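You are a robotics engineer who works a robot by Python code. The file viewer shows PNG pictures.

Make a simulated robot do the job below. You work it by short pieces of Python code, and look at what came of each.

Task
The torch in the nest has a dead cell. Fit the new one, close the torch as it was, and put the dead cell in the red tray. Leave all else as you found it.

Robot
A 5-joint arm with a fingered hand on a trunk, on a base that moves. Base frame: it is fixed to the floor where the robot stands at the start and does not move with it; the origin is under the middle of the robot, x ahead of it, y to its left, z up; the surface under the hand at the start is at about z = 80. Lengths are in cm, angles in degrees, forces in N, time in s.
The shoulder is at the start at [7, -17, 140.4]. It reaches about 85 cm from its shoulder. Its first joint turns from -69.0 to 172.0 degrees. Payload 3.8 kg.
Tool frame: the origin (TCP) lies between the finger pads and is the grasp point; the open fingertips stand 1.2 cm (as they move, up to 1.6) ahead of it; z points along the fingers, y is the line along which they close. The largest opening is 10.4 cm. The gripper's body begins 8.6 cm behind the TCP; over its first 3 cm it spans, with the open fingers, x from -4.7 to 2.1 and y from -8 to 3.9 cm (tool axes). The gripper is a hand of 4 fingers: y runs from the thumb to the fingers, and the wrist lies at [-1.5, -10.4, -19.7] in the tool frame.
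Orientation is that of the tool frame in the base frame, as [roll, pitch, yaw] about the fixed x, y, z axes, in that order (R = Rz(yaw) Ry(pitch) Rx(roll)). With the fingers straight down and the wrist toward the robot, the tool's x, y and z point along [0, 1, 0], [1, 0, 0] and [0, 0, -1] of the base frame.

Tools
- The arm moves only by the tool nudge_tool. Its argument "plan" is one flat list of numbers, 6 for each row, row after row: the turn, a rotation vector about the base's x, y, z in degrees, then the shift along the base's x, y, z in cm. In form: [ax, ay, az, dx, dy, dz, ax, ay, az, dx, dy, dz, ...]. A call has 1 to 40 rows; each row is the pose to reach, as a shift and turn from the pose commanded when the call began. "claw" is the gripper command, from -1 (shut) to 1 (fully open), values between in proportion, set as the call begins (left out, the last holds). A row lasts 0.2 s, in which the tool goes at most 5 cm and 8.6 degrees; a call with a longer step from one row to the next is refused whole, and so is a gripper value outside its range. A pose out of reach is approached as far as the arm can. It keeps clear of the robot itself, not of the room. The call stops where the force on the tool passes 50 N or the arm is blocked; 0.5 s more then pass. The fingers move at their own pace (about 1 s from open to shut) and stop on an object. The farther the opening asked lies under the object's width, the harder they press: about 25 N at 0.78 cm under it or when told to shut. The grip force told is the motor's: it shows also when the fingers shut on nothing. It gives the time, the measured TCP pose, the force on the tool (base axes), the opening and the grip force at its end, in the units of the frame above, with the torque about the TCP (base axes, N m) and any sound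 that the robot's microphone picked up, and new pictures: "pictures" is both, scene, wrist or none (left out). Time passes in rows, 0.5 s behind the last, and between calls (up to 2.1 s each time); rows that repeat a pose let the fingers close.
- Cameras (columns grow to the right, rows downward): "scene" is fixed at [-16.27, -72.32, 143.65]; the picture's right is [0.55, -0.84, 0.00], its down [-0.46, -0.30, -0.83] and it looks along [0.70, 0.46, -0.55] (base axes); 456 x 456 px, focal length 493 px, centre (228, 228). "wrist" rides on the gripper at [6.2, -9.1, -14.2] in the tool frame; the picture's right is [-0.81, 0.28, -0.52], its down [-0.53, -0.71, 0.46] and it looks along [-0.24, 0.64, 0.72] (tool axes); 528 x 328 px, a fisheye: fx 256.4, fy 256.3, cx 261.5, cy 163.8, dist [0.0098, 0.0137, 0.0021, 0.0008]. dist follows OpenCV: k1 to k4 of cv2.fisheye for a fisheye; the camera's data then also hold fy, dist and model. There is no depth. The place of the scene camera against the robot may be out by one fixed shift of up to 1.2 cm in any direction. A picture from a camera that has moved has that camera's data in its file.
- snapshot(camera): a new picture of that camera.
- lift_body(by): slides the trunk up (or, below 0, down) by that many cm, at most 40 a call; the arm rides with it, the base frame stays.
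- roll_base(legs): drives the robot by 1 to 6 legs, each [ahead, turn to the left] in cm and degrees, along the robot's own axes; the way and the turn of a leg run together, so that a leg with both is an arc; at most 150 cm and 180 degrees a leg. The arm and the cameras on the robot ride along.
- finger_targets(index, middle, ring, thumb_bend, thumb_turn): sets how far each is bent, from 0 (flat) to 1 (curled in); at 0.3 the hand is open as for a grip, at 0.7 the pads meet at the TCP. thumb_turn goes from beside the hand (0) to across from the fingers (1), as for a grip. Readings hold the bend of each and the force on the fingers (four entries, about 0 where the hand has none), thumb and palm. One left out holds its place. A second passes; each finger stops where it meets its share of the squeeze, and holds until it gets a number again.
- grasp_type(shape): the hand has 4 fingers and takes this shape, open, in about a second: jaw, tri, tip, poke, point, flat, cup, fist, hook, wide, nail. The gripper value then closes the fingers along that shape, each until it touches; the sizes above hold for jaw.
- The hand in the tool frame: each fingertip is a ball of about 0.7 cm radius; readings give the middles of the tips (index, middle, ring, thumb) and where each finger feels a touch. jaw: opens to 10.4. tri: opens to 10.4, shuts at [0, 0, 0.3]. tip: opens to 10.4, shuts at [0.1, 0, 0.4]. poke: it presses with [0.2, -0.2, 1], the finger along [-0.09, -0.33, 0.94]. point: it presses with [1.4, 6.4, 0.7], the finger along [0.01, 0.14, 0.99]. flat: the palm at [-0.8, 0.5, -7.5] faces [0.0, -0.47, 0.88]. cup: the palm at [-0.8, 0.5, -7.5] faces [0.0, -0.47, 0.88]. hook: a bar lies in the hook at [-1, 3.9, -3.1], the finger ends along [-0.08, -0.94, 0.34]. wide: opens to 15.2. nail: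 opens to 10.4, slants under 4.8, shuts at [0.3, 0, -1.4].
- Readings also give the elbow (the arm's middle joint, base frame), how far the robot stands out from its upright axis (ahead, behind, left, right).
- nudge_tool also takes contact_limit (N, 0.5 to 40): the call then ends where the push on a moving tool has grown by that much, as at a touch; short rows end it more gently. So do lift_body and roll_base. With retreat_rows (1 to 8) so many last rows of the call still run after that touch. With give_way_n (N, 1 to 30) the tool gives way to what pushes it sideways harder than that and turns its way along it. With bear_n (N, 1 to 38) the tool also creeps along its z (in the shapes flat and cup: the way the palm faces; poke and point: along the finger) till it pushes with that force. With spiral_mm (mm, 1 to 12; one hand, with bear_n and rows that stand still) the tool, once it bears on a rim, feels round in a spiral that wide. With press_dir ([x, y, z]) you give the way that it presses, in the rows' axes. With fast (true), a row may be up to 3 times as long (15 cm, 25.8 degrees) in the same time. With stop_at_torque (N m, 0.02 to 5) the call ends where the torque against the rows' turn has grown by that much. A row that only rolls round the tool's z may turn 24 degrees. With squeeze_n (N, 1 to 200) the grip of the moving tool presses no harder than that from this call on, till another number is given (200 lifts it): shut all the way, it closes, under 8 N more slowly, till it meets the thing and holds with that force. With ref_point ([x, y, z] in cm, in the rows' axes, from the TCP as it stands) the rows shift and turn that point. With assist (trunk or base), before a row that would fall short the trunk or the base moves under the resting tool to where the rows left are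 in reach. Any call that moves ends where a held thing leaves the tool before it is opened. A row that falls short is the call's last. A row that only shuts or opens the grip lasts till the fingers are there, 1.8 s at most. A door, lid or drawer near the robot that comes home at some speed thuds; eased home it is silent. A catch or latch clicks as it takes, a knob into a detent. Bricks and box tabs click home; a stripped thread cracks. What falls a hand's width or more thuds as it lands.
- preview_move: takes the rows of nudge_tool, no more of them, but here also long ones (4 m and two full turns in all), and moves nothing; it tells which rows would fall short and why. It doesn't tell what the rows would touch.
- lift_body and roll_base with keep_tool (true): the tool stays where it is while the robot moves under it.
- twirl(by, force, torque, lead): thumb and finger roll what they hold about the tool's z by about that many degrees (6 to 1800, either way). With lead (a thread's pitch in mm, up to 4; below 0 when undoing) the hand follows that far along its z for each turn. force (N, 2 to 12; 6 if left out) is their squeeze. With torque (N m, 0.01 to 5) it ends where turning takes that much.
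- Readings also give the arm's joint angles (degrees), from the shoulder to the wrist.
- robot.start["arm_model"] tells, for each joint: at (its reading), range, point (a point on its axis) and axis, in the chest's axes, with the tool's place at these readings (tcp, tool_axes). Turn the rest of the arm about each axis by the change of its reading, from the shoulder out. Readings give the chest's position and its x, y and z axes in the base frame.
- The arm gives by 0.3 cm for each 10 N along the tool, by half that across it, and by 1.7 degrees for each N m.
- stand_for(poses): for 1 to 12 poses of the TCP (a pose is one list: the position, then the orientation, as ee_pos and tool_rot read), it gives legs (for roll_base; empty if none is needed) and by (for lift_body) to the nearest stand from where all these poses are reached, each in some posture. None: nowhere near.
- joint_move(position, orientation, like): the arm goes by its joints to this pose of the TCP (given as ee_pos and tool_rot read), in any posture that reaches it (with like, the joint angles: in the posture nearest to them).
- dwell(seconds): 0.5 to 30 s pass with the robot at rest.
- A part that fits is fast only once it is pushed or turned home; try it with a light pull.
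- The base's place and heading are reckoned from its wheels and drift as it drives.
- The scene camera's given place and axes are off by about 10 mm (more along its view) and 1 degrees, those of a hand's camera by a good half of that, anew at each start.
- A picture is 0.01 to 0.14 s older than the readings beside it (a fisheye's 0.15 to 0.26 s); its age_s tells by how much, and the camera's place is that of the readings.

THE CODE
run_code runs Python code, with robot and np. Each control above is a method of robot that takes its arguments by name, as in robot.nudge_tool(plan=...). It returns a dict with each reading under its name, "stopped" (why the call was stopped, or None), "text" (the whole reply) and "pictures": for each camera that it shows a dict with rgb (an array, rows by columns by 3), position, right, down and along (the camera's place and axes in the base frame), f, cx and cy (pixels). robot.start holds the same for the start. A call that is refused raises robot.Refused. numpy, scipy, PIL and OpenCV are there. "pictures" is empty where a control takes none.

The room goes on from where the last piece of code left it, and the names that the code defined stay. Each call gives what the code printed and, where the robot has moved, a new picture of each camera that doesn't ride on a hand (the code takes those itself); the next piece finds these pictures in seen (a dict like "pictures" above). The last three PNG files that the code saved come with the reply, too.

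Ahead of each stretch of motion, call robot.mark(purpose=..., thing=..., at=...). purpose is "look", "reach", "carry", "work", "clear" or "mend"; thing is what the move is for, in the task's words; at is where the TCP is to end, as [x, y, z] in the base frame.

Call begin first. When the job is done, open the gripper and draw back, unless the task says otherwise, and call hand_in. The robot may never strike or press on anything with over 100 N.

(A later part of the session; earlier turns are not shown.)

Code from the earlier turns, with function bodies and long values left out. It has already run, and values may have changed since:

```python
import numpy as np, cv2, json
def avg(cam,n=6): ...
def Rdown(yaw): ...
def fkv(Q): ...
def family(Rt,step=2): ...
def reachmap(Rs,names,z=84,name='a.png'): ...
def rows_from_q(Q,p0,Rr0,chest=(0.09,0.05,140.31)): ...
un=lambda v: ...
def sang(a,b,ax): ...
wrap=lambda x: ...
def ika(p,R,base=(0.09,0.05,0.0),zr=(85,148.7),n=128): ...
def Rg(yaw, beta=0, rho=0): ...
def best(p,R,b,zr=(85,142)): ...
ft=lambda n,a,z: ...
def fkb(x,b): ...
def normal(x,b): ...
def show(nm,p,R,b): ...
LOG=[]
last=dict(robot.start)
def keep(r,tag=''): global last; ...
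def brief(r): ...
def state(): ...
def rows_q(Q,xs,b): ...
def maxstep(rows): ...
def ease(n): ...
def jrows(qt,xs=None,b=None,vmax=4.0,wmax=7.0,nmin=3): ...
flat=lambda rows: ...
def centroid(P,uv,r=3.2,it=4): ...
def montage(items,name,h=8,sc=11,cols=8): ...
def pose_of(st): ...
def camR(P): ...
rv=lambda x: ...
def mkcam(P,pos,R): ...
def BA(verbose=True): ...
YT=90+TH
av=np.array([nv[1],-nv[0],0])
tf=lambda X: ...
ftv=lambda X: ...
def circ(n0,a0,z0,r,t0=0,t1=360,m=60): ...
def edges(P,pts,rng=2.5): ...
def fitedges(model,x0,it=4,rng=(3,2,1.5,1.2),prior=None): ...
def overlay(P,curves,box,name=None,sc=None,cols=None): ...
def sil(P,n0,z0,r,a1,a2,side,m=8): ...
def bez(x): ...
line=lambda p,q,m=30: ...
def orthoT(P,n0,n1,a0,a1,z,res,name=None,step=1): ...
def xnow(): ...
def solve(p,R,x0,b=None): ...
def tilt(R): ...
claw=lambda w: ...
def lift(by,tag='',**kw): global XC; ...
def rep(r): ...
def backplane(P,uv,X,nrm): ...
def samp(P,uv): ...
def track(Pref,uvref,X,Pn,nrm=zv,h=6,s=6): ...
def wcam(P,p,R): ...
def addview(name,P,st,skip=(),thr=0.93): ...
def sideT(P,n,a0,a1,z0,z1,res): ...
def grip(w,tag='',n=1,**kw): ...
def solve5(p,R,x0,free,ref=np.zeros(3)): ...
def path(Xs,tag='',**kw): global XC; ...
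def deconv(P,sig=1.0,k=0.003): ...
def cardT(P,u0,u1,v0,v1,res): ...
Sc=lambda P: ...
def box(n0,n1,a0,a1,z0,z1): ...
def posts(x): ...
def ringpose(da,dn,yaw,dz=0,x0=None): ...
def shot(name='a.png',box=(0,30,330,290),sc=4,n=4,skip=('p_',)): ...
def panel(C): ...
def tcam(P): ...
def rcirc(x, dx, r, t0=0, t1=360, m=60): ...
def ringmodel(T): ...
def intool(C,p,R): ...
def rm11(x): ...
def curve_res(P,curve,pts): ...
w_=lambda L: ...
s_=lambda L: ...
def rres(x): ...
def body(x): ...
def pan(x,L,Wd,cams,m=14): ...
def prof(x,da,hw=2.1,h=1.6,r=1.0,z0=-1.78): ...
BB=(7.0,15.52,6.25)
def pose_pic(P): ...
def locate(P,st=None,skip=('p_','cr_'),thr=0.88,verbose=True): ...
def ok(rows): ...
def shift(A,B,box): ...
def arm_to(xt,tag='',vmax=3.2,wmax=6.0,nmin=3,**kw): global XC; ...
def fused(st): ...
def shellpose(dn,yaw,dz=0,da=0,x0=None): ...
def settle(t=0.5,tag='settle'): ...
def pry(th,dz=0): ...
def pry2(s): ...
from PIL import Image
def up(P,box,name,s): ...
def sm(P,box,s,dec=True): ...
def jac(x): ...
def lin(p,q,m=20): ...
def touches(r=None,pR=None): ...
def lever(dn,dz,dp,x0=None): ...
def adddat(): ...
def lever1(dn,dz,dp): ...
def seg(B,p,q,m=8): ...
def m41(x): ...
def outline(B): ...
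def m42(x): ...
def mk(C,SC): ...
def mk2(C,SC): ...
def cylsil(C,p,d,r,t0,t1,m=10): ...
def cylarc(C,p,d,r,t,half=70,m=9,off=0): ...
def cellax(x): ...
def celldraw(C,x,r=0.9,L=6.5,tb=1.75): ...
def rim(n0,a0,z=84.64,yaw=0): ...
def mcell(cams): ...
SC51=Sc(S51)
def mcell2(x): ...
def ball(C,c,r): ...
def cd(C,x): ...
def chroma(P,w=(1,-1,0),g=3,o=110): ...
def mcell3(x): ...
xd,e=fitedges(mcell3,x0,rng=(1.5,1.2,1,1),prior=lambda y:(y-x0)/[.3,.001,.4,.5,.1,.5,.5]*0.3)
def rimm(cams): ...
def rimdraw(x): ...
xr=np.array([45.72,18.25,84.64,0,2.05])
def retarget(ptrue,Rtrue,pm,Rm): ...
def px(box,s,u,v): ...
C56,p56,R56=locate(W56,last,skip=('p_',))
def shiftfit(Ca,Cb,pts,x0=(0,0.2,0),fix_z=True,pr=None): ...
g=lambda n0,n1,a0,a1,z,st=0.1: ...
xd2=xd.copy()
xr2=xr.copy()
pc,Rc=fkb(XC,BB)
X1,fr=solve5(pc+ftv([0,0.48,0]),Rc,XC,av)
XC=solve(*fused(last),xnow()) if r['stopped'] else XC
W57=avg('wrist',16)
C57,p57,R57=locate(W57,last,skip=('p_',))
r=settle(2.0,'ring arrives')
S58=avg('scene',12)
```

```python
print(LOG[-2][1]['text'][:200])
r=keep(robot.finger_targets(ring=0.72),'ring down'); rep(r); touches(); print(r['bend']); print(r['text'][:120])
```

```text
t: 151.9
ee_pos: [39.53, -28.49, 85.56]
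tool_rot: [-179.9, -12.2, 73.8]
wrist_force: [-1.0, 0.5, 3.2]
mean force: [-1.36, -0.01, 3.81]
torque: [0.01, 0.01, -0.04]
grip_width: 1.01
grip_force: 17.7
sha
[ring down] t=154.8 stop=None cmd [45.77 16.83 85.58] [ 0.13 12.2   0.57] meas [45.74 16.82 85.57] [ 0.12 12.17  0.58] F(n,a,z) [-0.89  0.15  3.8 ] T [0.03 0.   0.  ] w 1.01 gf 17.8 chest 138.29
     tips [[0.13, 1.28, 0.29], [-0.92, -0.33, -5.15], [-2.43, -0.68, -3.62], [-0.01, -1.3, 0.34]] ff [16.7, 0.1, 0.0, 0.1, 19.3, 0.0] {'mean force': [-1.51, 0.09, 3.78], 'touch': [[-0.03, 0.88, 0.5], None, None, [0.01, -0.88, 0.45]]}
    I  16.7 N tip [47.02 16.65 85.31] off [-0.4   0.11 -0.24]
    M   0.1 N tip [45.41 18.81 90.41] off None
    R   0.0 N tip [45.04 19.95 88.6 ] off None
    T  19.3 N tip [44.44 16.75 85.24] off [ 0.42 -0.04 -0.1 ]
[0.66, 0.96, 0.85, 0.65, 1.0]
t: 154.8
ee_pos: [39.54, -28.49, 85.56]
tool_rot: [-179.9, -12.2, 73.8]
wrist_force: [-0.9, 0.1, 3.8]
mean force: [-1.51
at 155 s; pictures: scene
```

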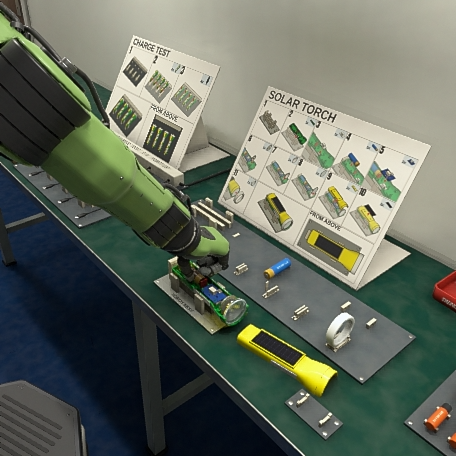

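```python
r=keep(robot.nudge_tool(plan=[0.]*6*4),'hold'); rep(r); touches(); print(r['bend'],tf(r.get('mean force',r['wrist_force'])))
```

```text
[hold] t=155.7 stop=None cmd [45.77 16.83 85.58] [ 0.13 12.2   0.57] meas [45.74 16.82 85.57] [ 0.12 12.17  0.58] F(n,a,z) [-0.58  0.16  4.2 ] T [-0.02 -0.01 -0.03] w 1.0 gf 18.1 chest 138.29
     tips [[0.13, 1.28, 0.29], [-0.92, -0.33, -5.15], [-2.49, -0.77, -3.49], [-0.01, -1.3, 0.34]] ff [16.6, 0.0, 0.1, 0.0, 19.4, 0.0] {'mean force': [-1.13, -0.18, 4.0], 'touch': [[0.02, 0.73, 0.5], None, None, [0.04, -0.88, 0.39]], "joints allow a turn about the tool's z of": [10.0, 0.0]}
    I  16.6 N tip [47.02 16.65 85.31] off [-0.55  0.06 -0.23]
    M   0.0 N tip [45.41 18.81 90.41] off None
    R   0.1 N tip [44.95 19.99 88.46] off None
    T  19.4 N tip [44.44 16.75 85.24] off [ 0.42 -0.06 -0.04]
[0.66, 0.96, 0.85, 0.65, 1.0] [-1.04  0.48  4.  ]
at 156 s; pictures: scene
```

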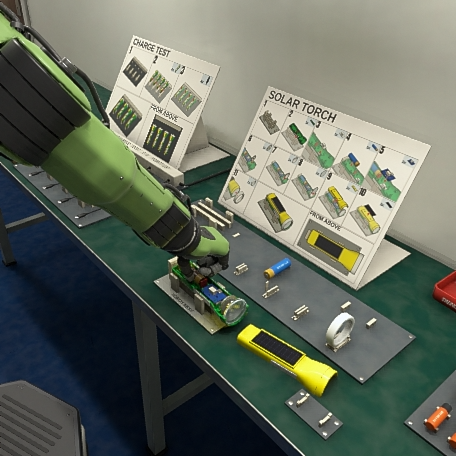

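```python
r=keep(robot.finger_targets(ring=0.63),'ring down'); rep(r); touches(); print(r['bend'],tf(r.get('mean force',r['wrist_force'])))
```

```text
[ring down] t=156.6 stop=None cmd [45.77 16.83 85.58] [ 0.13 12.2   0.57] meas [45.74 16.82 85.57] [ 0.12 12.17  0.58] F(n,a,z) [-1.71  0.58  3.9 ] T [-0.01 -0.01 -0.05] w 1.0 gf 18.1 chest 138.29
     tips [[0.13, 1.28, 0.29], [-0.92, -0.33, -5.15], [-2.61, 0.14, -2.19], [-0.01, -1.3, 0.34]] ff [16.6, 0.1, 0.1, 0.0, 19.2, 0.1] {'mean force': [-1.46, -0.01, 3.91], 'touch': [[0.03, 0.77, 0.53], None, None, [-0.02, -0.89, 0.42]]}
    I  16.6 N tip [47.02 16.65 85.31] off [-0.51  0.04 -0.25]
    M   0.1 N tip [45.41 18.81 90.41] off None
    R   0.1 N tip [45.86 19.84 87.16] off None
    T  19.2 N tip [44.44 16.75 85.24] off [ 0.41 -0.   -0.08]
[0.66, 0.96, 0.78, 0.65, 1.0] [-1.4   0.4   3.91]
at 157 s; pictures: scene
```

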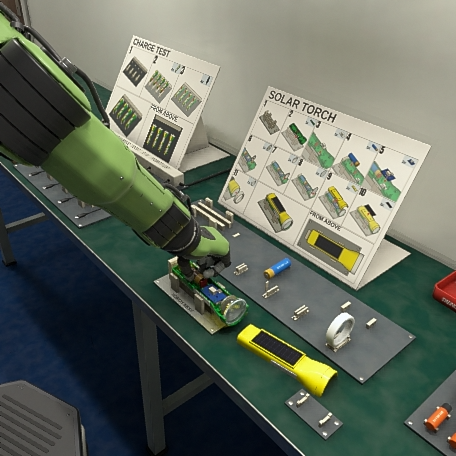

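```python
r=keep(robot.finger_targets(ring=0.53),'ring to rim'); rep(r); touches(); print(r['bend'],tf(r.get('mean force',r['wrist_force'])))
S59=avg('scene',12); Image.fromarray(sm(S59,(165,240,245,320),14)).save('b.png')
```

```text
[ring to rim] t=157.6 stop=None cmd [45.77 16.83 85.58] [ 0.13 12.2   0.57] meas [45.74 16.82 85.57] [ 0.12 12.17  0.58] F(n,a,z) [-0.68  0.92  3.4 ] T [ 0.    0.   -0.01] w 1.0 gf 17.5 chest 138.29
     tips [[0.13, 1.28, 0.29], [-0.92, -0.33, -5.15], [-2.66, 1.81, -0.92], [-0.01, -1.3, 0.34]] ff [16.7, 0.0, 0.0, 0.1, 19.4, 0.0] {'mean force': [-1.27, -0.33, 4.06], 'touch': [[0.0, 0.83, 0.54], None, None, [0.01, -0.88, 0.32]]}
    I  16.7 N tip [47.02 16.65 85.31] off [-0.45  0.07 -0.27]
    M   0.0 N tip [45.41 18.81 90.41] off None
    R   0.0 N tip [47.53 19.64 85.9 ] off None
    T  19.4 N tip [44.44 16.75 85.24] off [ 0.42 -0.01  0.02]
[0.66, 0.96, 0.68, 0.65, 1.0] [-1.13  0.66  4.06]
at 158 s; pictures: scene, b.png
```

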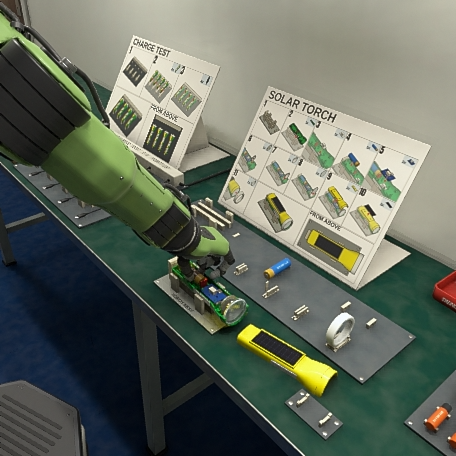

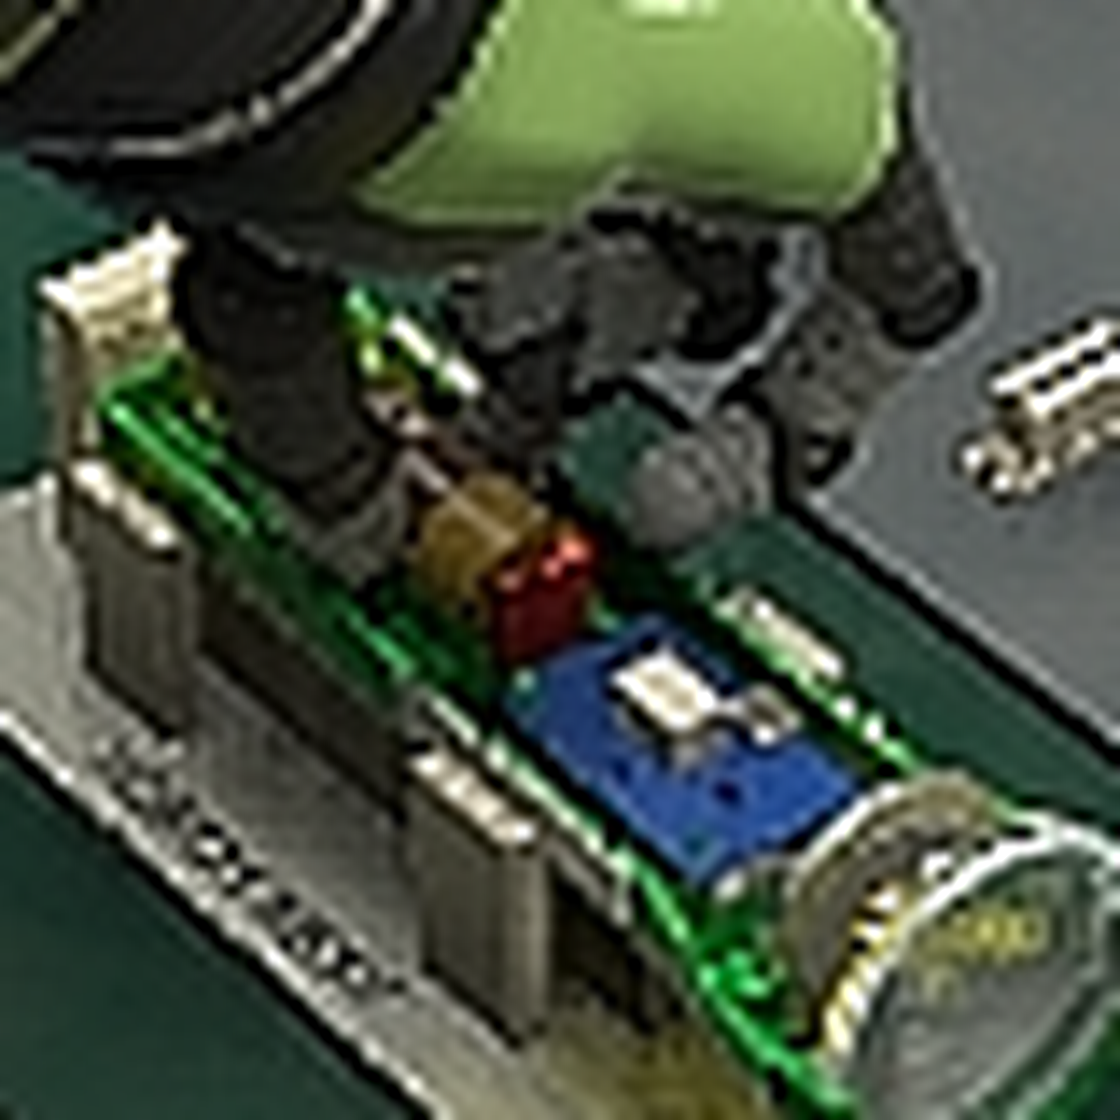

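```python
XQ1=XC.copy(); pQ1,RQ1=fkb(XQ1,BB); refQ1=np.array([0.05,0,0.35]); cQ1=pQ1+RQ1@refQ1
S_=[0.08,0.25,0.5,0.75,0.92,1,1,1,1]
Xs=[lever1(-0.35*a,-0.03*a,12.5*a) for a in S_]
print(tf(fkb(Xs[-1],BB)[0]),tilt(fkb(Xs[-1],BB)[1]),ok(rows_q(Xs,XC,BB)))
r=path(Xs,'ring on rim'); touches(); print(tf(r.get('mean force',r['wrist_force'])))
W60=avg('wrist',12); C60,p60,R60=locate(W60,last,skip=('p_',)); S60=avg('scene',12)
overlay(deconv(C60,0.8,0.01),cd(C60,xd2)+rimdraw(xr2),(160,130,340,270),'a.png',sc=8); Image.fromarray(sm(S60,(165,240,255,330),12)).save('b.png')
```

```text
[45.41 16.89 85.51] [-1.62 24.71  0.16] (True, 'every row is in reach')
[ring on rim] t=159.5 stop=None cmd [45.41 16.89 85.51] [-1.62 24.71  0.16] meas [45.74 16.94 85.6 ] [-2.13 24.13 -0.18] F(n,a,z) [ 1.47  0.42 15.7 ] T [-0.42  0.25 -0.01] w 0.95 gf 23.6 chest 138.36
     tips [[0.11, 1.09, 0.31], [-0.92, -0.33, -5.15], [-2.66, 1.69, -1.05], [-0.01, -1.3, 0.34]] ff [15.9, 0.1, 13.7, 0.1, 17.3, 0.0] {'mean force': [0.58, -1.96, 16.12], 'touch': [[0.1, 0.86, 0.49], None, [-2.67, 1.58, -0.34], [-0.05, -0.92, 0.44]], "joints allow a turn about the tool's z of": [0.0, 0.0]}
    I  15.9 N tip [46.84 16.72 85.4 ] off [-0.22 -0.07 -0.18]
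    M   0.1 N tip [45.24 19.89 89.91] off None
    R  13.7 N tip [47.42 19.81 85.53] off [-0.08 -0.28 -0.66]
    T  17.3 N tip [44.45 16.81 85.24] off [ 0.38 -0.   -0.09]
[ 1.09  1.73 16.12]
locate 12 pts med 0.27 bad [('m_fl', np.float64(2.2)), ('mc_nl', np.float64(0.7))] [45.76 16.87 85.62] [-2.16 24.04 -0.23] | reading [45.75 16.93 85.67] [-2.13 24.11 -0.21]
at 160 s; pictures: scene, a.png, b.png
```

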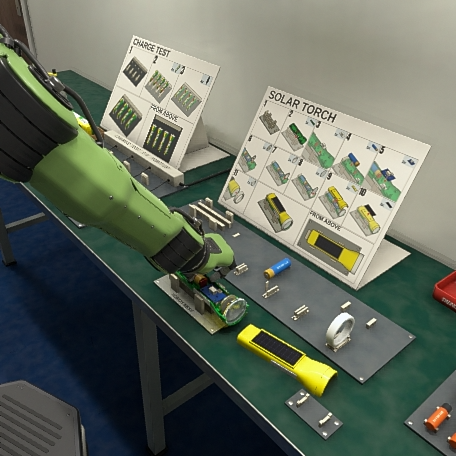

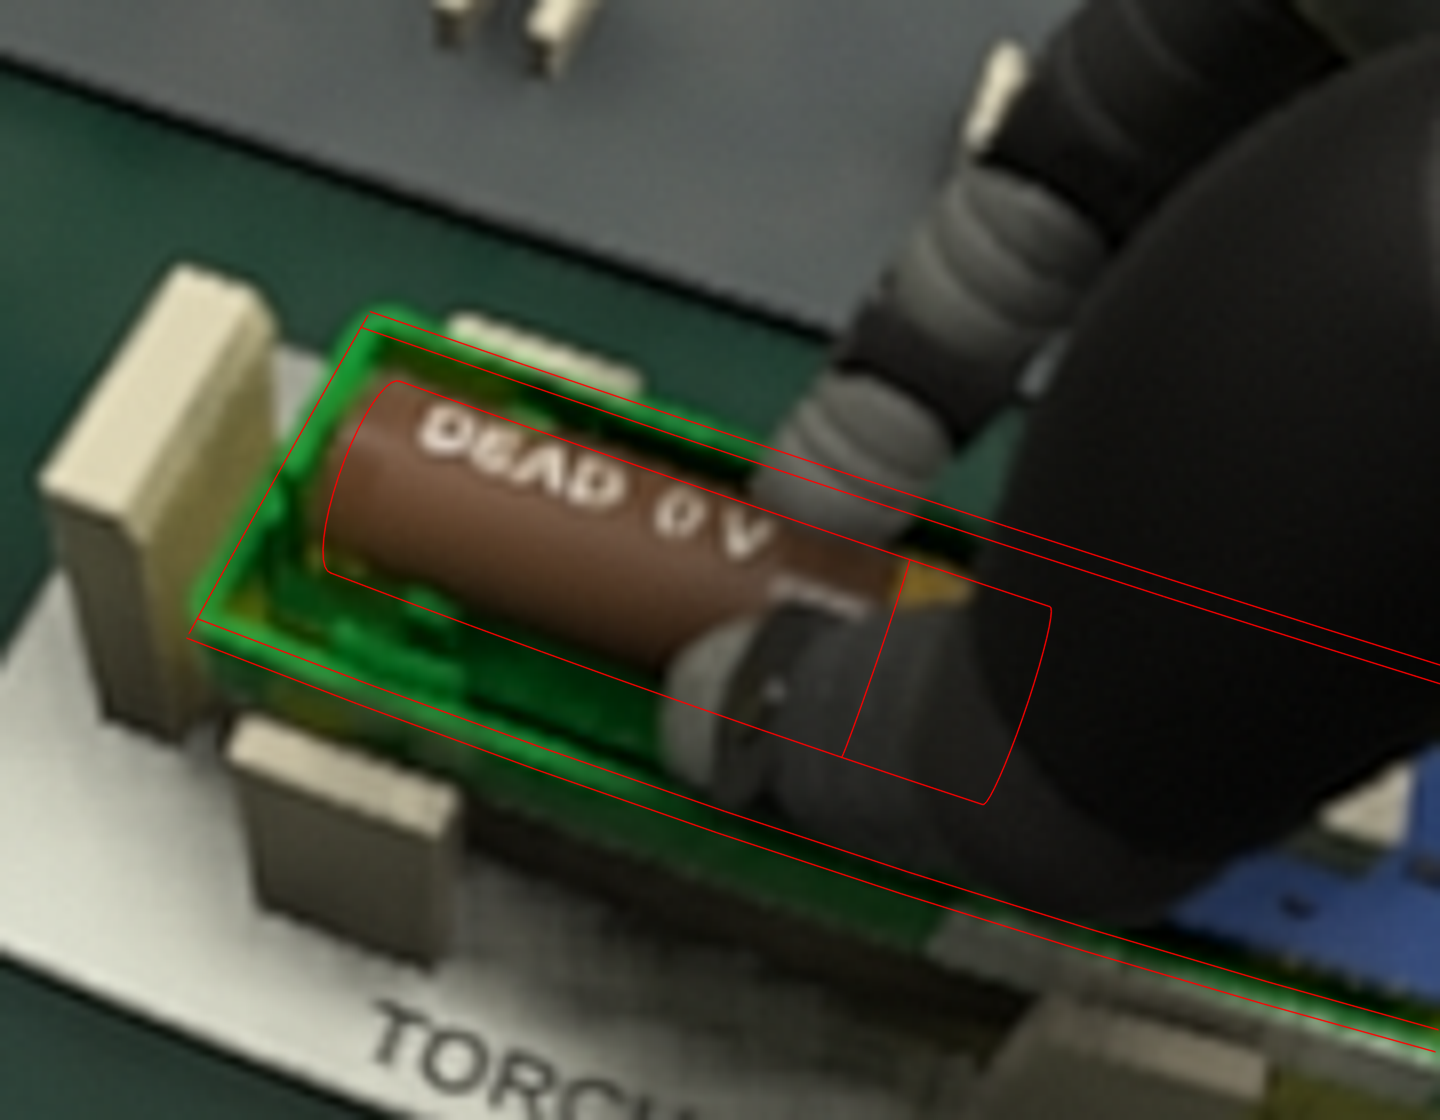

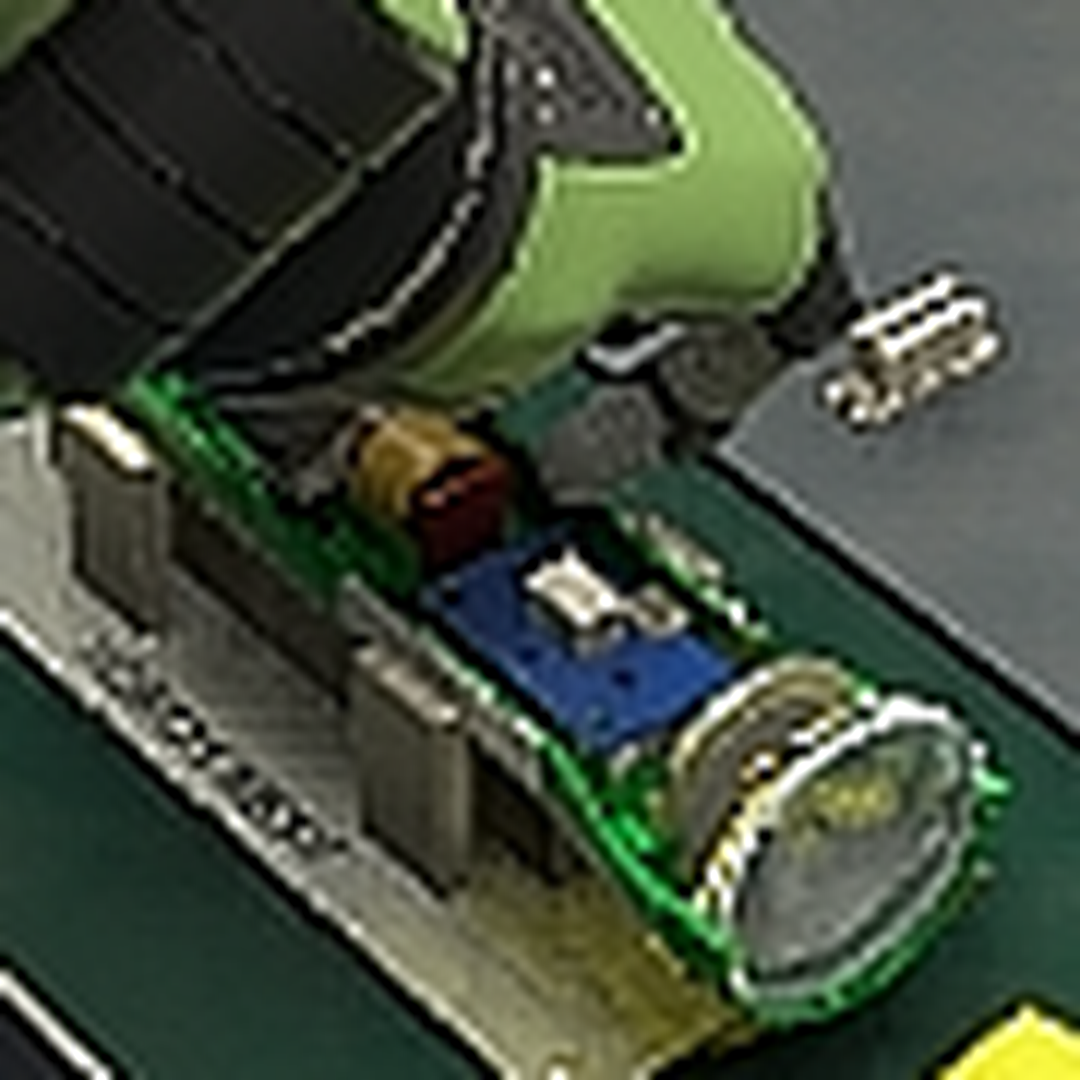

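```python
XQ1=XC.copy(); pQ1,RQ1=fkb(XQ1,BB); refQ1=np.array([-2.67,1.6,-0.35]); cQ1=pQ1+RQ1@refQ1
S_=[0.12,0.35,0.6,0.85,1,1,1,1]
Xs=[lever1(-0.25*a,0.1*a,5.5*a) for a in S_]
print(tf(fkb(Xs[-1],BB)[0]),tilt(fkb(Xs[-1],BB)[1]),ok(rows_q(Xs,XC,BB)))
r=path(Xs,'lever cell'); touches(); print(tf(r.get('mean force',r['wrist_force'])))
W61=avg('wrist',12); C61,p61,R61=locate(W61,last,skip=('p_',)); S61=avg('scene',12)
overlay(deconv(C61,0.8,0.01),cd(C61,xd2)+rimdraw(xr2),(160,130,340,270),'a.png',sc=8); Image.fromarray(sm(S61,(165,240,255,330),12)).save('b.png')
```

```text
[45.14 16.98 85.83] [-2.63 30.21 -0.03] (True, 'every row is in reach')
[lever cell] t=161.2 stop=None cmd [45.14 16.98 85.83] [-2.63 30.21 -0.03] meas [45.56 17.05 85.8 ] [-3.22 29.74 -0.16] F(n,a,z) [ 3.57  0.87 10.1 ] T [-0.41  0.25 -0.03] w 0.85 gf 21.7 chest 138.34
     tips [[0.11, 1.09, 0.31], [-0.92, -0.33, -5.15], [-2.71, 1.74, -0.88], [0.0, -1.25, 0.14]] ff [15.4, 0.0, 13.6, 0.0, 14.2, 0.0] {'mean force': [3.25, -2.23, 10.47], 'touch': [[0.04, 0.84, 0.46], None, [-2.6, 1.71, -0.31], [-0.07, -0.68, 0.4]], "joints allow a turn about the tool's z of": [0.0, 0.0]}
    I  15.4 N tip [46.66 16.81 85.65] off [-0.24 -0.02 -0.18]
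    M   0.0 N tip [44.97 20.4  89.79] off None
    R  13.6 N tip [47.3  19.86 85.32] off [-0.   -0.38 -0.44]
    T  14.2 N tip [44.32 16.97 85.61] off [ 0.58 -0.06 -0.23]
[ 3.73  1.27 10.47]
locate 13 pts med 0.17 bad [('m_fl', np.float64(2.5))] [45.6  16.95 85.82] [-3.37 29.66 -0.  ] | reading [45.6  16.83 85.9 ] [-3.26 29.86 -0.32]
at 161 s; pictures: scene, a.png, b.png
```

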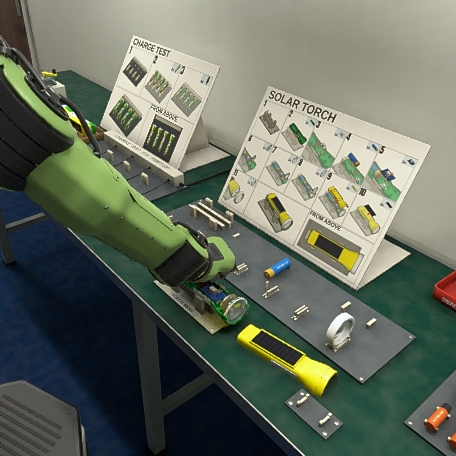

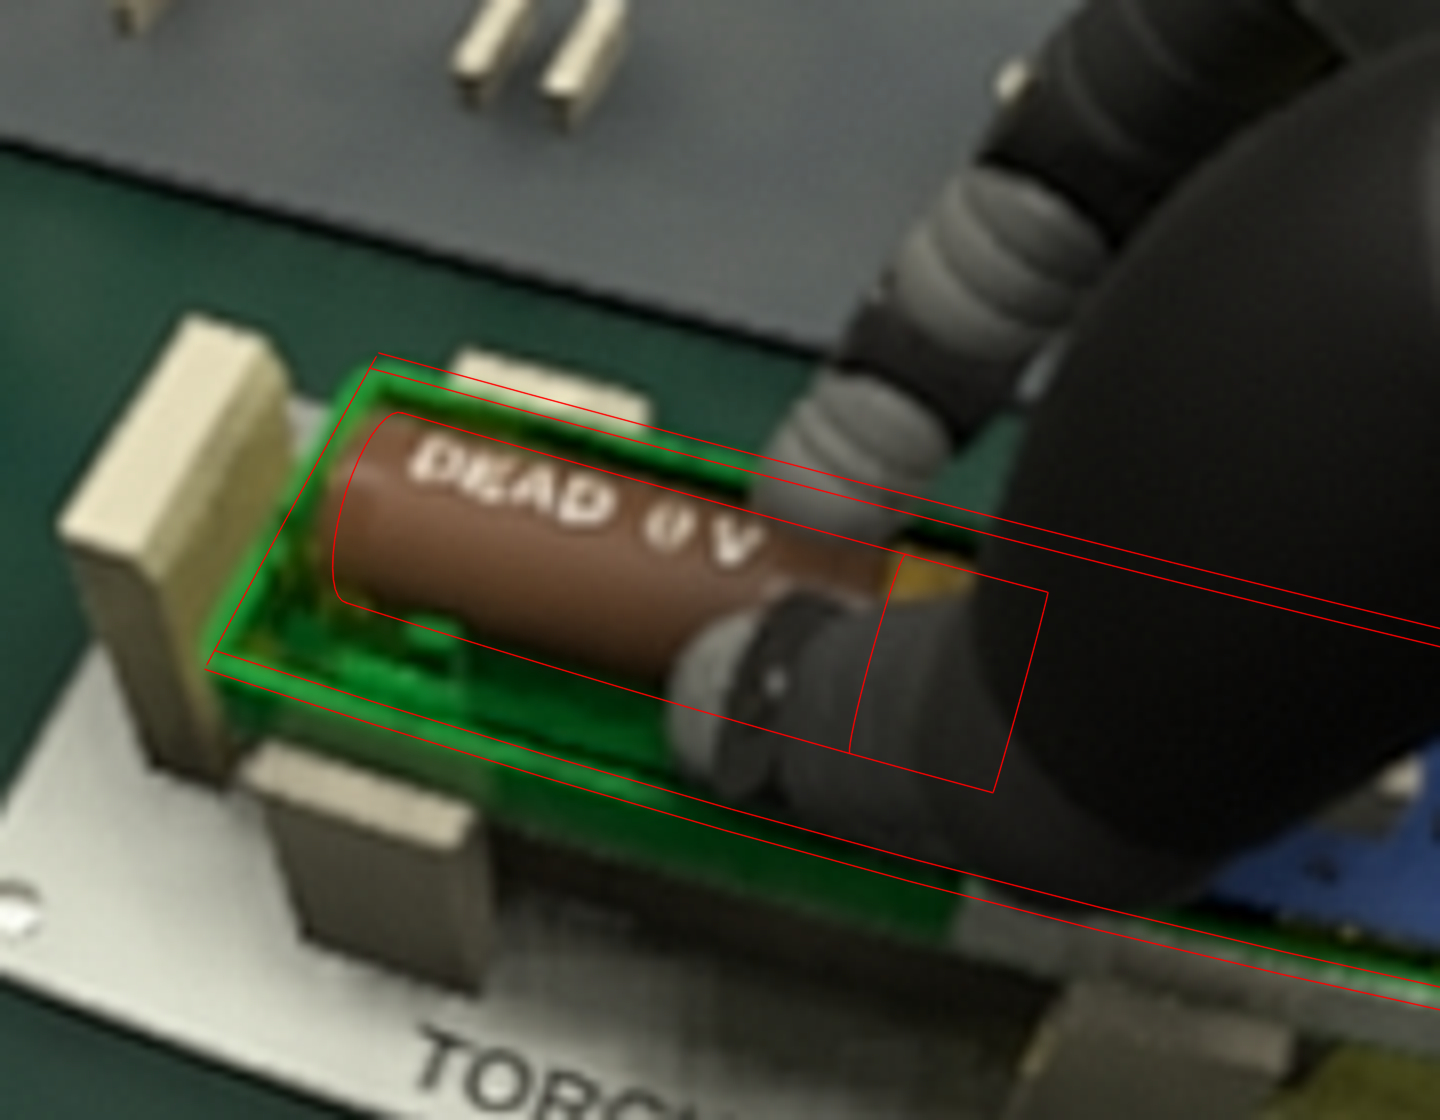

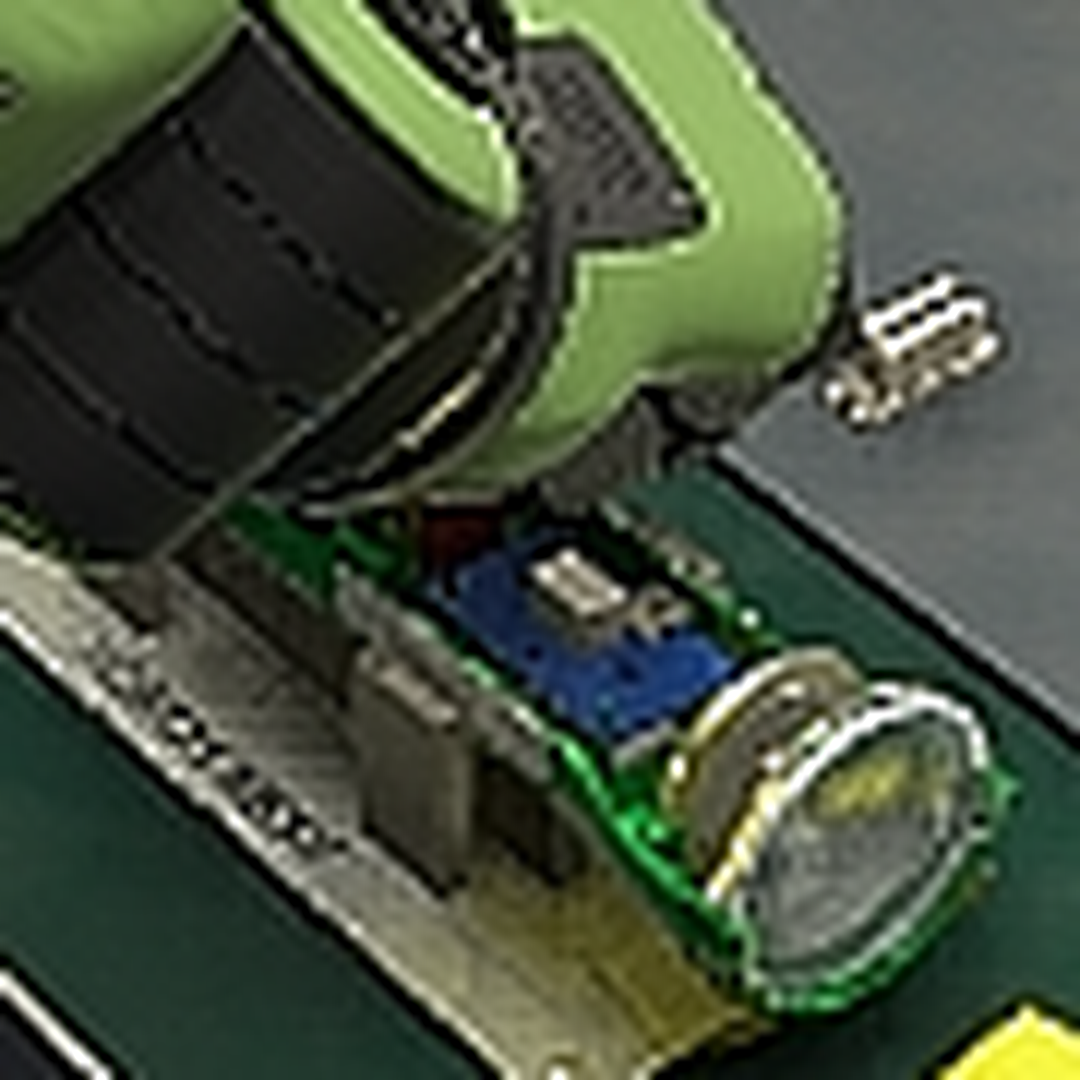

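```python
robot.mark(purpose='mend',thing='dead cell',at=[float(v) for v in ft(45.75,16.5,87.6)])
pc,Rc=fkb(XC,BB)
X1,fr=solve5(ft(45.7,16.9,85.66),Rg(YT-0.5,19,0),XC,av); print(fr,tilt(fkb(X1,BB)[1]))
r=arm_to(X1,'tip back',nmin=4); touches()
r=grip(1.5,'let go'); touches()
r=lift(2.0,'up')
r=keep(robot.grasp_type(shape='nail'),'nail'); rep(r)
XN=solve(ft(45.75,16.5,87.6),Rg(YT-0.5,14),XC); print(XN,XC)
r=arm_to(XN,'nail over cell',claw=claw(2.2))
W62=avg('wrist',16); C62,p62,R62=locate(W62,last,skip=('p_',)); S62=avg('scene',24); SC62=Sc(S62); touches(pR=(p62,R62)); print(r['bend'])
up(deconv(C62,0.8,0.01),(160,120,340,270),'a.png',8); Image.fromarray(sm(S62,(165,230,245,310),15)).save('b.png')
```

```text
0.13353095254281055 [-0.22 19.    0.47]
[tip back] t=162.5 stop=None cmd [45.7  16.9  85.66] [-0.22 19.    0.47] meas [45.81 16.86 85.62] [-0.59 19.02  0.5 ] F(n,a,z) [-3.96  0.69 13.5 ] T [-0.15  0.03 -0.1 ] w 0.84 gf 22.7 chest 138.18
     tips [[0.11, 1.09, 0.31], [-0.92, -0.33, -5.15], [-2.59, 1.99, -0.72], [0.0, -1.25, 0.14]] ff [18.1, 0.0, 7.2, 0.0, 19.5, 0.1] {'touch': [[0.06, 0.81, 0.49], None, [-2.69, 1.69, 0.02], [0.03, -0.78, 0.4]], "joints allow a turn about the tool's z of": [10.0, 0.0]}
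    I  18.1 N tip [46.9  16.67 85.37] off [-0.28 -0.01 -0.19]
    M   0.0 N tip [45.41 19.41 90.18] off None
    R   7.2 N tip [47.77 19.57 85.47] off [-0.29 -0.15 -0.73]
    T  19.5 N tip [44.56 16.8  85.47] off [ 0.47 -0.11 -0.23]
[let go] t=163.2 stop=None cmd [45.7  16.9  85.66] [-0.22 19.    0.47] meas [45.75 16.86 85.58] [-0.48 19.15  0.25] F(n,a,z) [1.22 1.01 3.6 ] T [0.   0.01 0.04] w 1.62 gf 0.2 chest 138.21
     tips [[0.1, 1.35, 0.29], [-0.92, -0.33, -5.15], [-2.61, 2.27, -0.58], [-0.05, -1.53, 0.24]] ff [1.2, 0.1, 1.9, 0.1, 2.9, 0.0] {'mean force': [-1.41, -0.59, 7.51], 'touch': [[-0.03, 0.79, 0.64], None, [-3.04, 2.02, 0.08], [-0.02, -0.95, 0.53]], "joints allow a turn about the tool's z of": [10.0, 0.0]}
    I   1.2 N tip [47.11 16.68 85.35] off [-0.56  0.   -0.38]
    M   0.1 N tip [45.37 19.42 90.14] off None
    R   1.9 N tip [48.01 19.53 85.29] off [-0.25  0.19 -0.77]
    T   2.9 N tip [44.22 16.82 85.33] off [ 0.58 -0.12 -0.26]
[up] t=164.1 stop=None cmd [45.7  16.9  87.66] [-0.22 19.    0.47] meas [45.67 16.84 87.53] [-0.44 19.18  0.33] F(n,a,z) [-0.13 -0.48 -0.6 ] T [ 0.01  0.03 -0.02] w 1.33 gf 0.0 chest 140.25
     tips [[-0.02, 1.38, 0.4], [-0.73, -0.32, -4.8], [-2.52, -0.73, -5.58], [-0.05, -1.53, 0.24]] ff [0.0, 0.1, 0.0, 0.1, 0.0, 0.0] {}
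[nail] t=165.0 stop=None cmd [45.7  16.9  87.66] [-0.22 19.    0.47] meas [45.7  16.82 87.56] [-0.45 19.1   0.34] F(n,a,z) [ 0.12  0.07 -0.4 ] T [ 0.01  0.04 -0.01] w 9.05 gf 0.0 chest 140.25
     tips [[-0.02, 5.77, 0.18], [-0.83, -0.39, -4.74], [-2.52, -0.73, -5.58], [0.02, -5.9, 0.23]] ff [0.0, 0.0, 0.0, 0.0, 0.0, 0.0] {}
[-49.5   64.11  93.    -6.19  90.12 140.3 ] [-49.24  63.74  88.66   2.06  92.72 140.29]
[nail over cell] t=166.5 stop=None cmd [45.75 16.5  87.59] [-0.06 14.    0.5 ] meas [45.73 16.48 87.47] [-0.14 14.01  0.45] F(n,a,z) [ 0.   0.  -0.2] T [-0.03 -0.01  0.  ] w 3.63 gf 1.0 chest 140.25
     tips [[0.12, 2.15, -1.23], [-0.83, -0.39, -4.74], [-2.52, -0.73, -5.58], [0.2, -2.68, -1.47]] ff [0.1, 0.0, 0.0, 0.0, 0.0, 0.1] {"joints allow a turn about the tool's z of": [10.0, 0.0]}
locate 13 pts med 0.28 bad [('m_fl', np.float64(1.8)), ('n_nl', np.float64(0.6)), ('r_v2', np.float64(0.7)), ('r_pcb', np.float64(1.0))] [45.83 16.47 87.53] [-0.1 13.9  0.5] | reading [45.89 16.48 87.53] [-0.09 13.98  0.31]
    I   0.1 N tip [47.98 16.67 88.75] off None
    M   0.0 N tip [45.42 18.42 91.93] off None
    R   0.0 N tip [45.07 20.25 92.34] off None
    T   0.0 N tip [43.15 16.61 89.  ] off None
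[0.7, 0.93, 0.95, 0.41, 1.0]
at 167 s; pictures: scene, a.png, b.png
```

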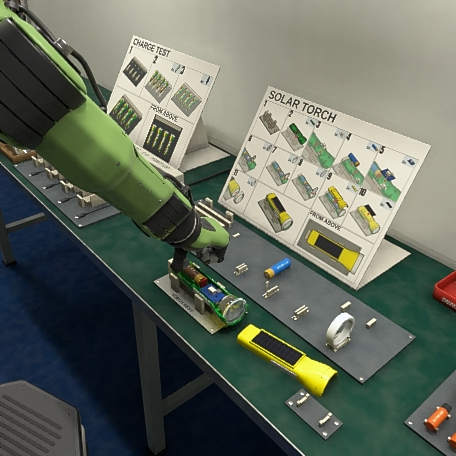

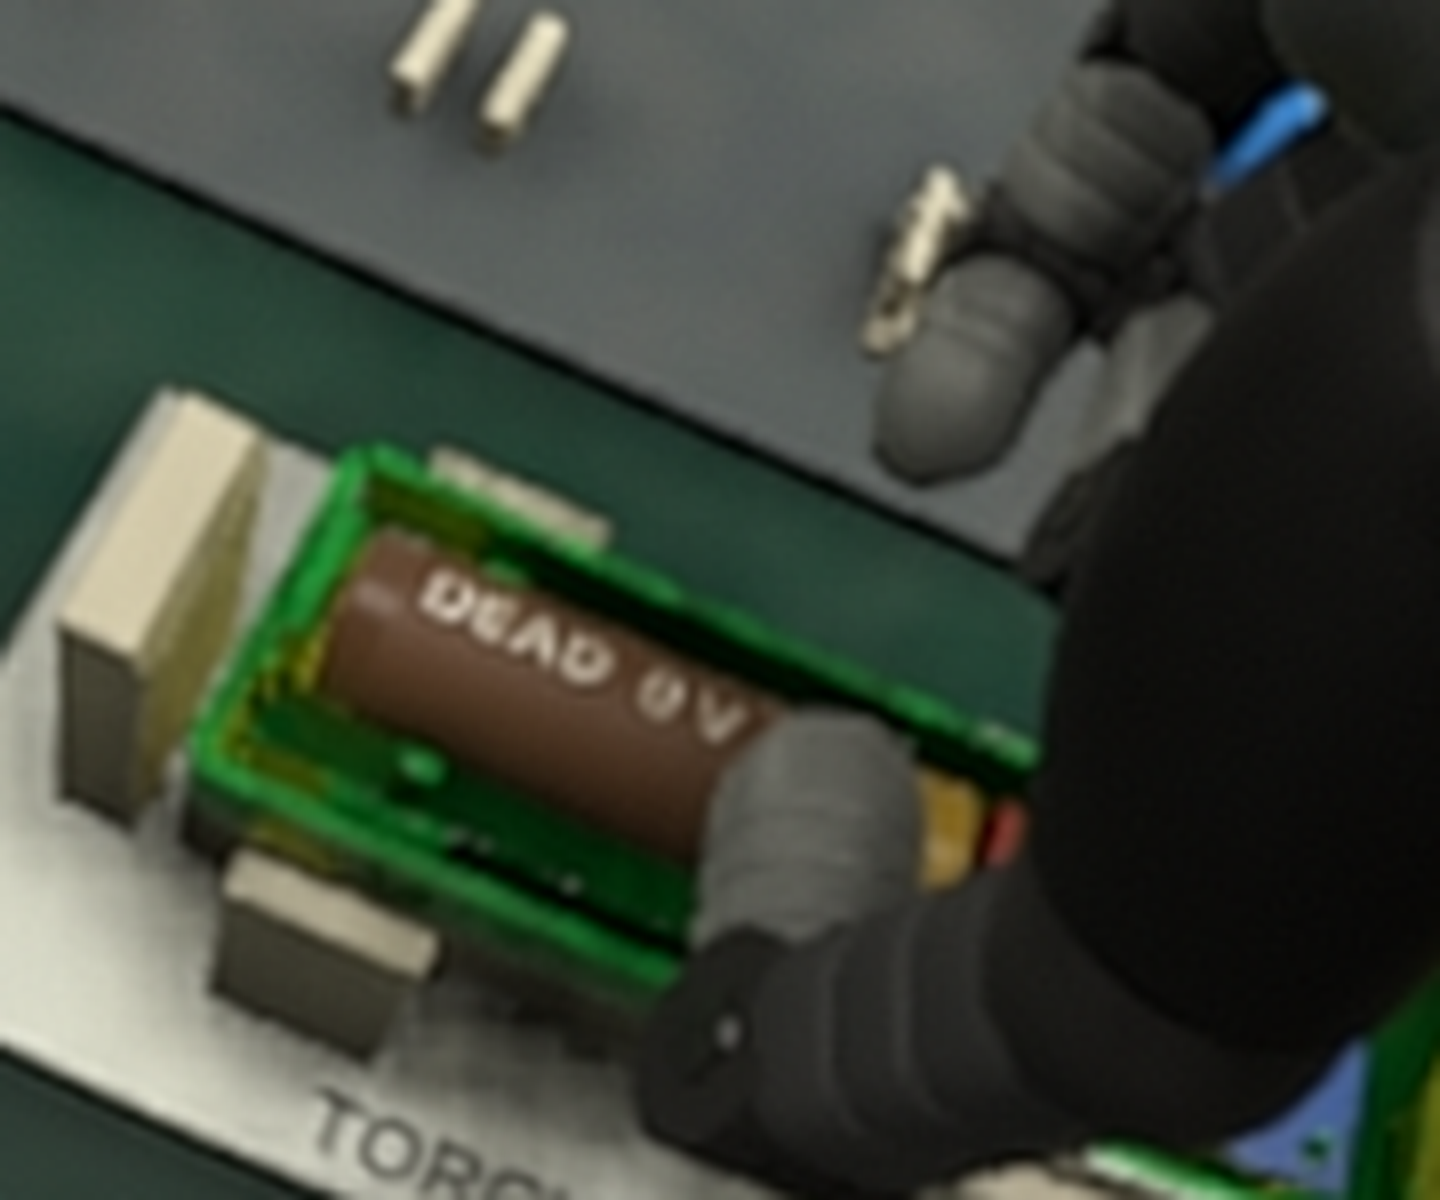

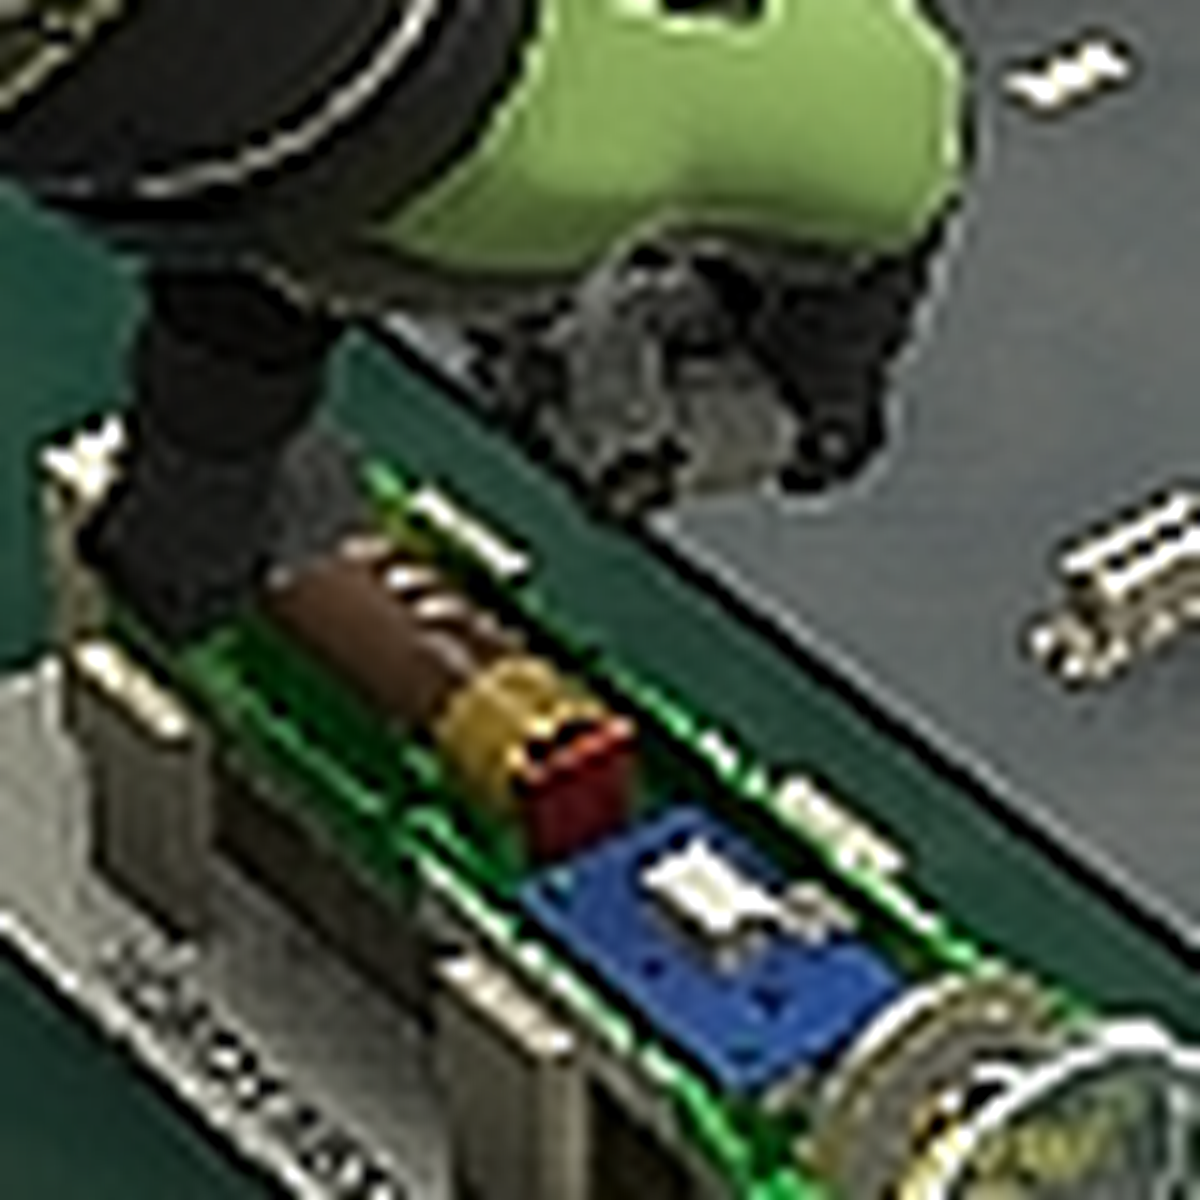

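```python
print('scene PCB',shiftfit(SC51,SC62,g(44.0,47.3,19.3,23.8,84.6),x0=(0,0.15,0)))
print('wrist text',shiftfit(C56,C62,g(45.3,46.1,13.0,16.2,85.65,0.05),x0=(0,0,0)))
orthoT(deconv(C62,0.8,0.01),43,48.5,10.5,20.5,84.8,130,'a.png')
r=lift(-1.5,'nail down'); touches(); print(r['bend'])
```

```text
scene PCB (array([-0.05,  0.12,  0.02]), np.float64(0.21317969488727131))
wrist text (array([-0.08, -0.12, -0.02]), np.float64(0.15803344591945398))
[nail down] t=167.8 stop=None cmd [45.75 16.5  86.09] [-0.06 14.    0.5 ] meas [45.71 16.44 85.95] [-0.23 14.03  0.45] F(n,a,z) [ 0.3 -0.4 -0.3] T [-0.01  0.03  0.01] w 2.35 gf 0.2 chest 138.8
     tips [[0.28, 2.0, -1.46], [-0.83, -0.39, -4.74], [-2.48, -0.63, -5.55], [0.15, -1.91, -1.52]] ff [0.0, 0.0, 0.0, 0.1, 0.0, 0.1] {}
    I   0.0 N tip [47.7  16.54 87.44] off None
    M   0.0 N tip [45.29 18.39 90.35] off None
    R   0.0 N tip [45.03 20.19 90.73] off None
    T   0.0 N tip [43.79 16.65 87.45] off None
[0.72, 0.93, 0.95, 0.5, 1.0]
at 168 s; pictures: scene, a.png
```

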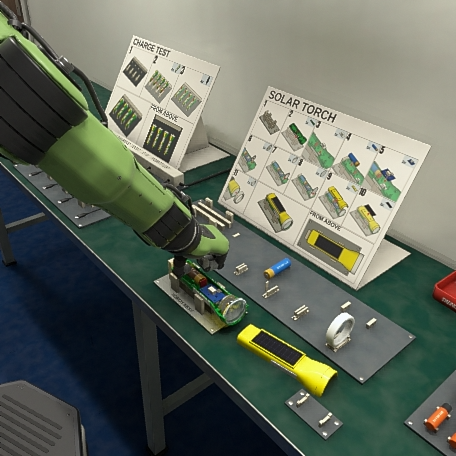

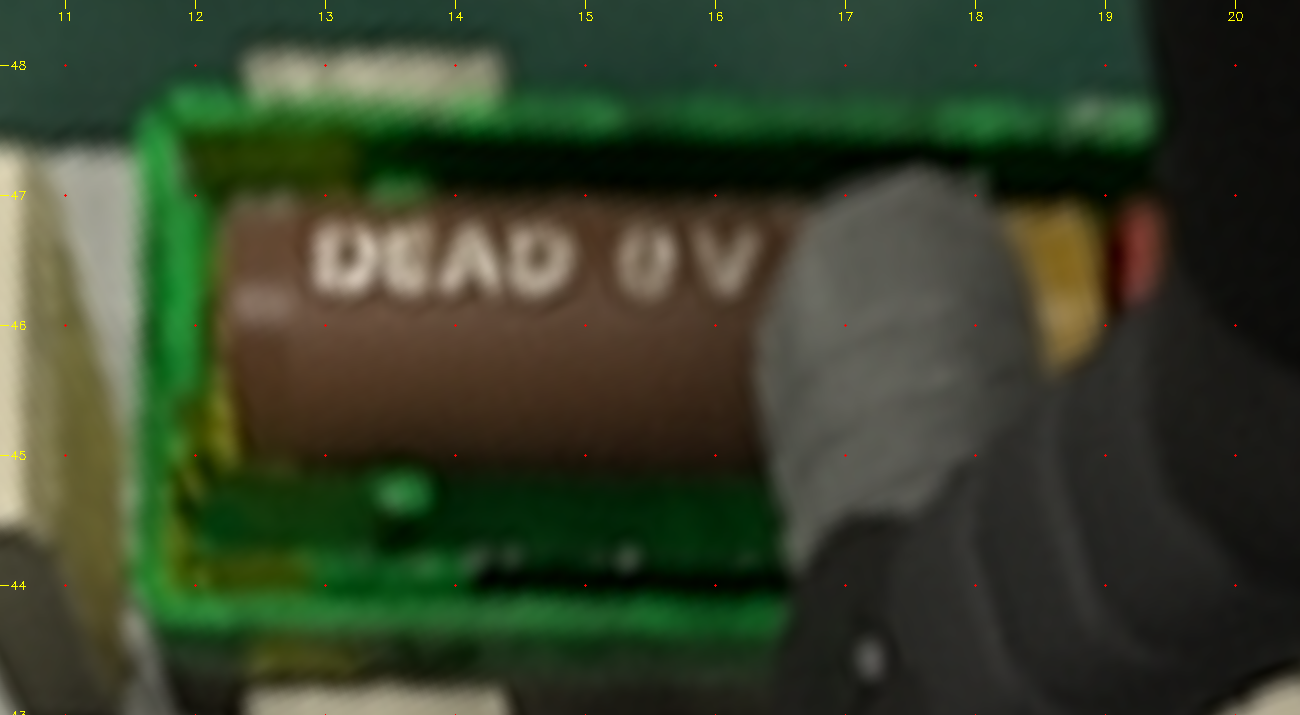

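```python
robot.mark(purpose='reach',thing='dead cell',at=[float(v) for v in ft(45.75,16.5,83.8)])
r=lift(-2.5,'nails on rim',contact_limit=5.0); touches(); print(r['bend'])
if r['stopped']: XC=solve(*fused(last),xnow())
W63=avg('wrist',16); C63,p63,R63=locate(W63,last,skip=('p_',)); S63=avg('scene',16)
xd3=xd.copy(); xd3[0]-=0.06; xd3[1]+=0.11; xr3=xr.copy(); xr3[0]-=0.04; xr3[1]=18.15
overlay(deconv(C63,0.8,0.01),cd(C63,xd3)+rimdraw(xr3),(160,110,340,260),'a.png',sc=8); Image.fromarray(sm(S63,(165,240,245,320),15)).save('b.png')
```

```text
[nails on rim] t=169.9 stop=the force on the tool changed by as much as was asked; the commanded pose is now the measured one cmd [45.75 16.5  86.09] [-0.06 14.    0.5 ] meas [45.68 16.5  83.86] [-0.06 14.08  0.42] F(n,a,z) [-1.23  0.45  2.7 ] T [-0.01 -0.01 -0.01] w 2.24 gf 0.1 chest 136.59
     tips [[0.37, 1.82, -1.32], [-0.83, -0.39, -4.74], [-2.48, -0.63, -5.55], [0.28, -1.87, -1.55]] ff [1.2, 0.0, 0.0, 0.1, 1.7, 0.0] {'touch': [[-0.04, 1.83, -0.78], None, None, [-0.12, -2.14, -0.84]]}
    I   1.2 N tip [47.5  16.48 85.23] off [ 0.01  0.27 -0.62]
    M   0.0 N tip [45.28 18.46 88.25] off None
    R   0.0 N tip [45.03 20.25 88.64] off None
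    T   1.7 N tip [43.81 16.59 85.43] off [-0.27  0.21 -0.79]
[0.72, 0.93, 0.95, 0.5, 1.0]
locate 12 pts med 0.25 bad [('m_fl', np.float64(3.1)), ('mc_nl', np.float64(0.8))] [45.78 16.43 83.9 ] [-0.12 13.89  0.58] | reading [45.79 16.34 83.88] [ 0.04 14.02  0.33]
at 170 s; pictures: scene, a.png, b.png
```

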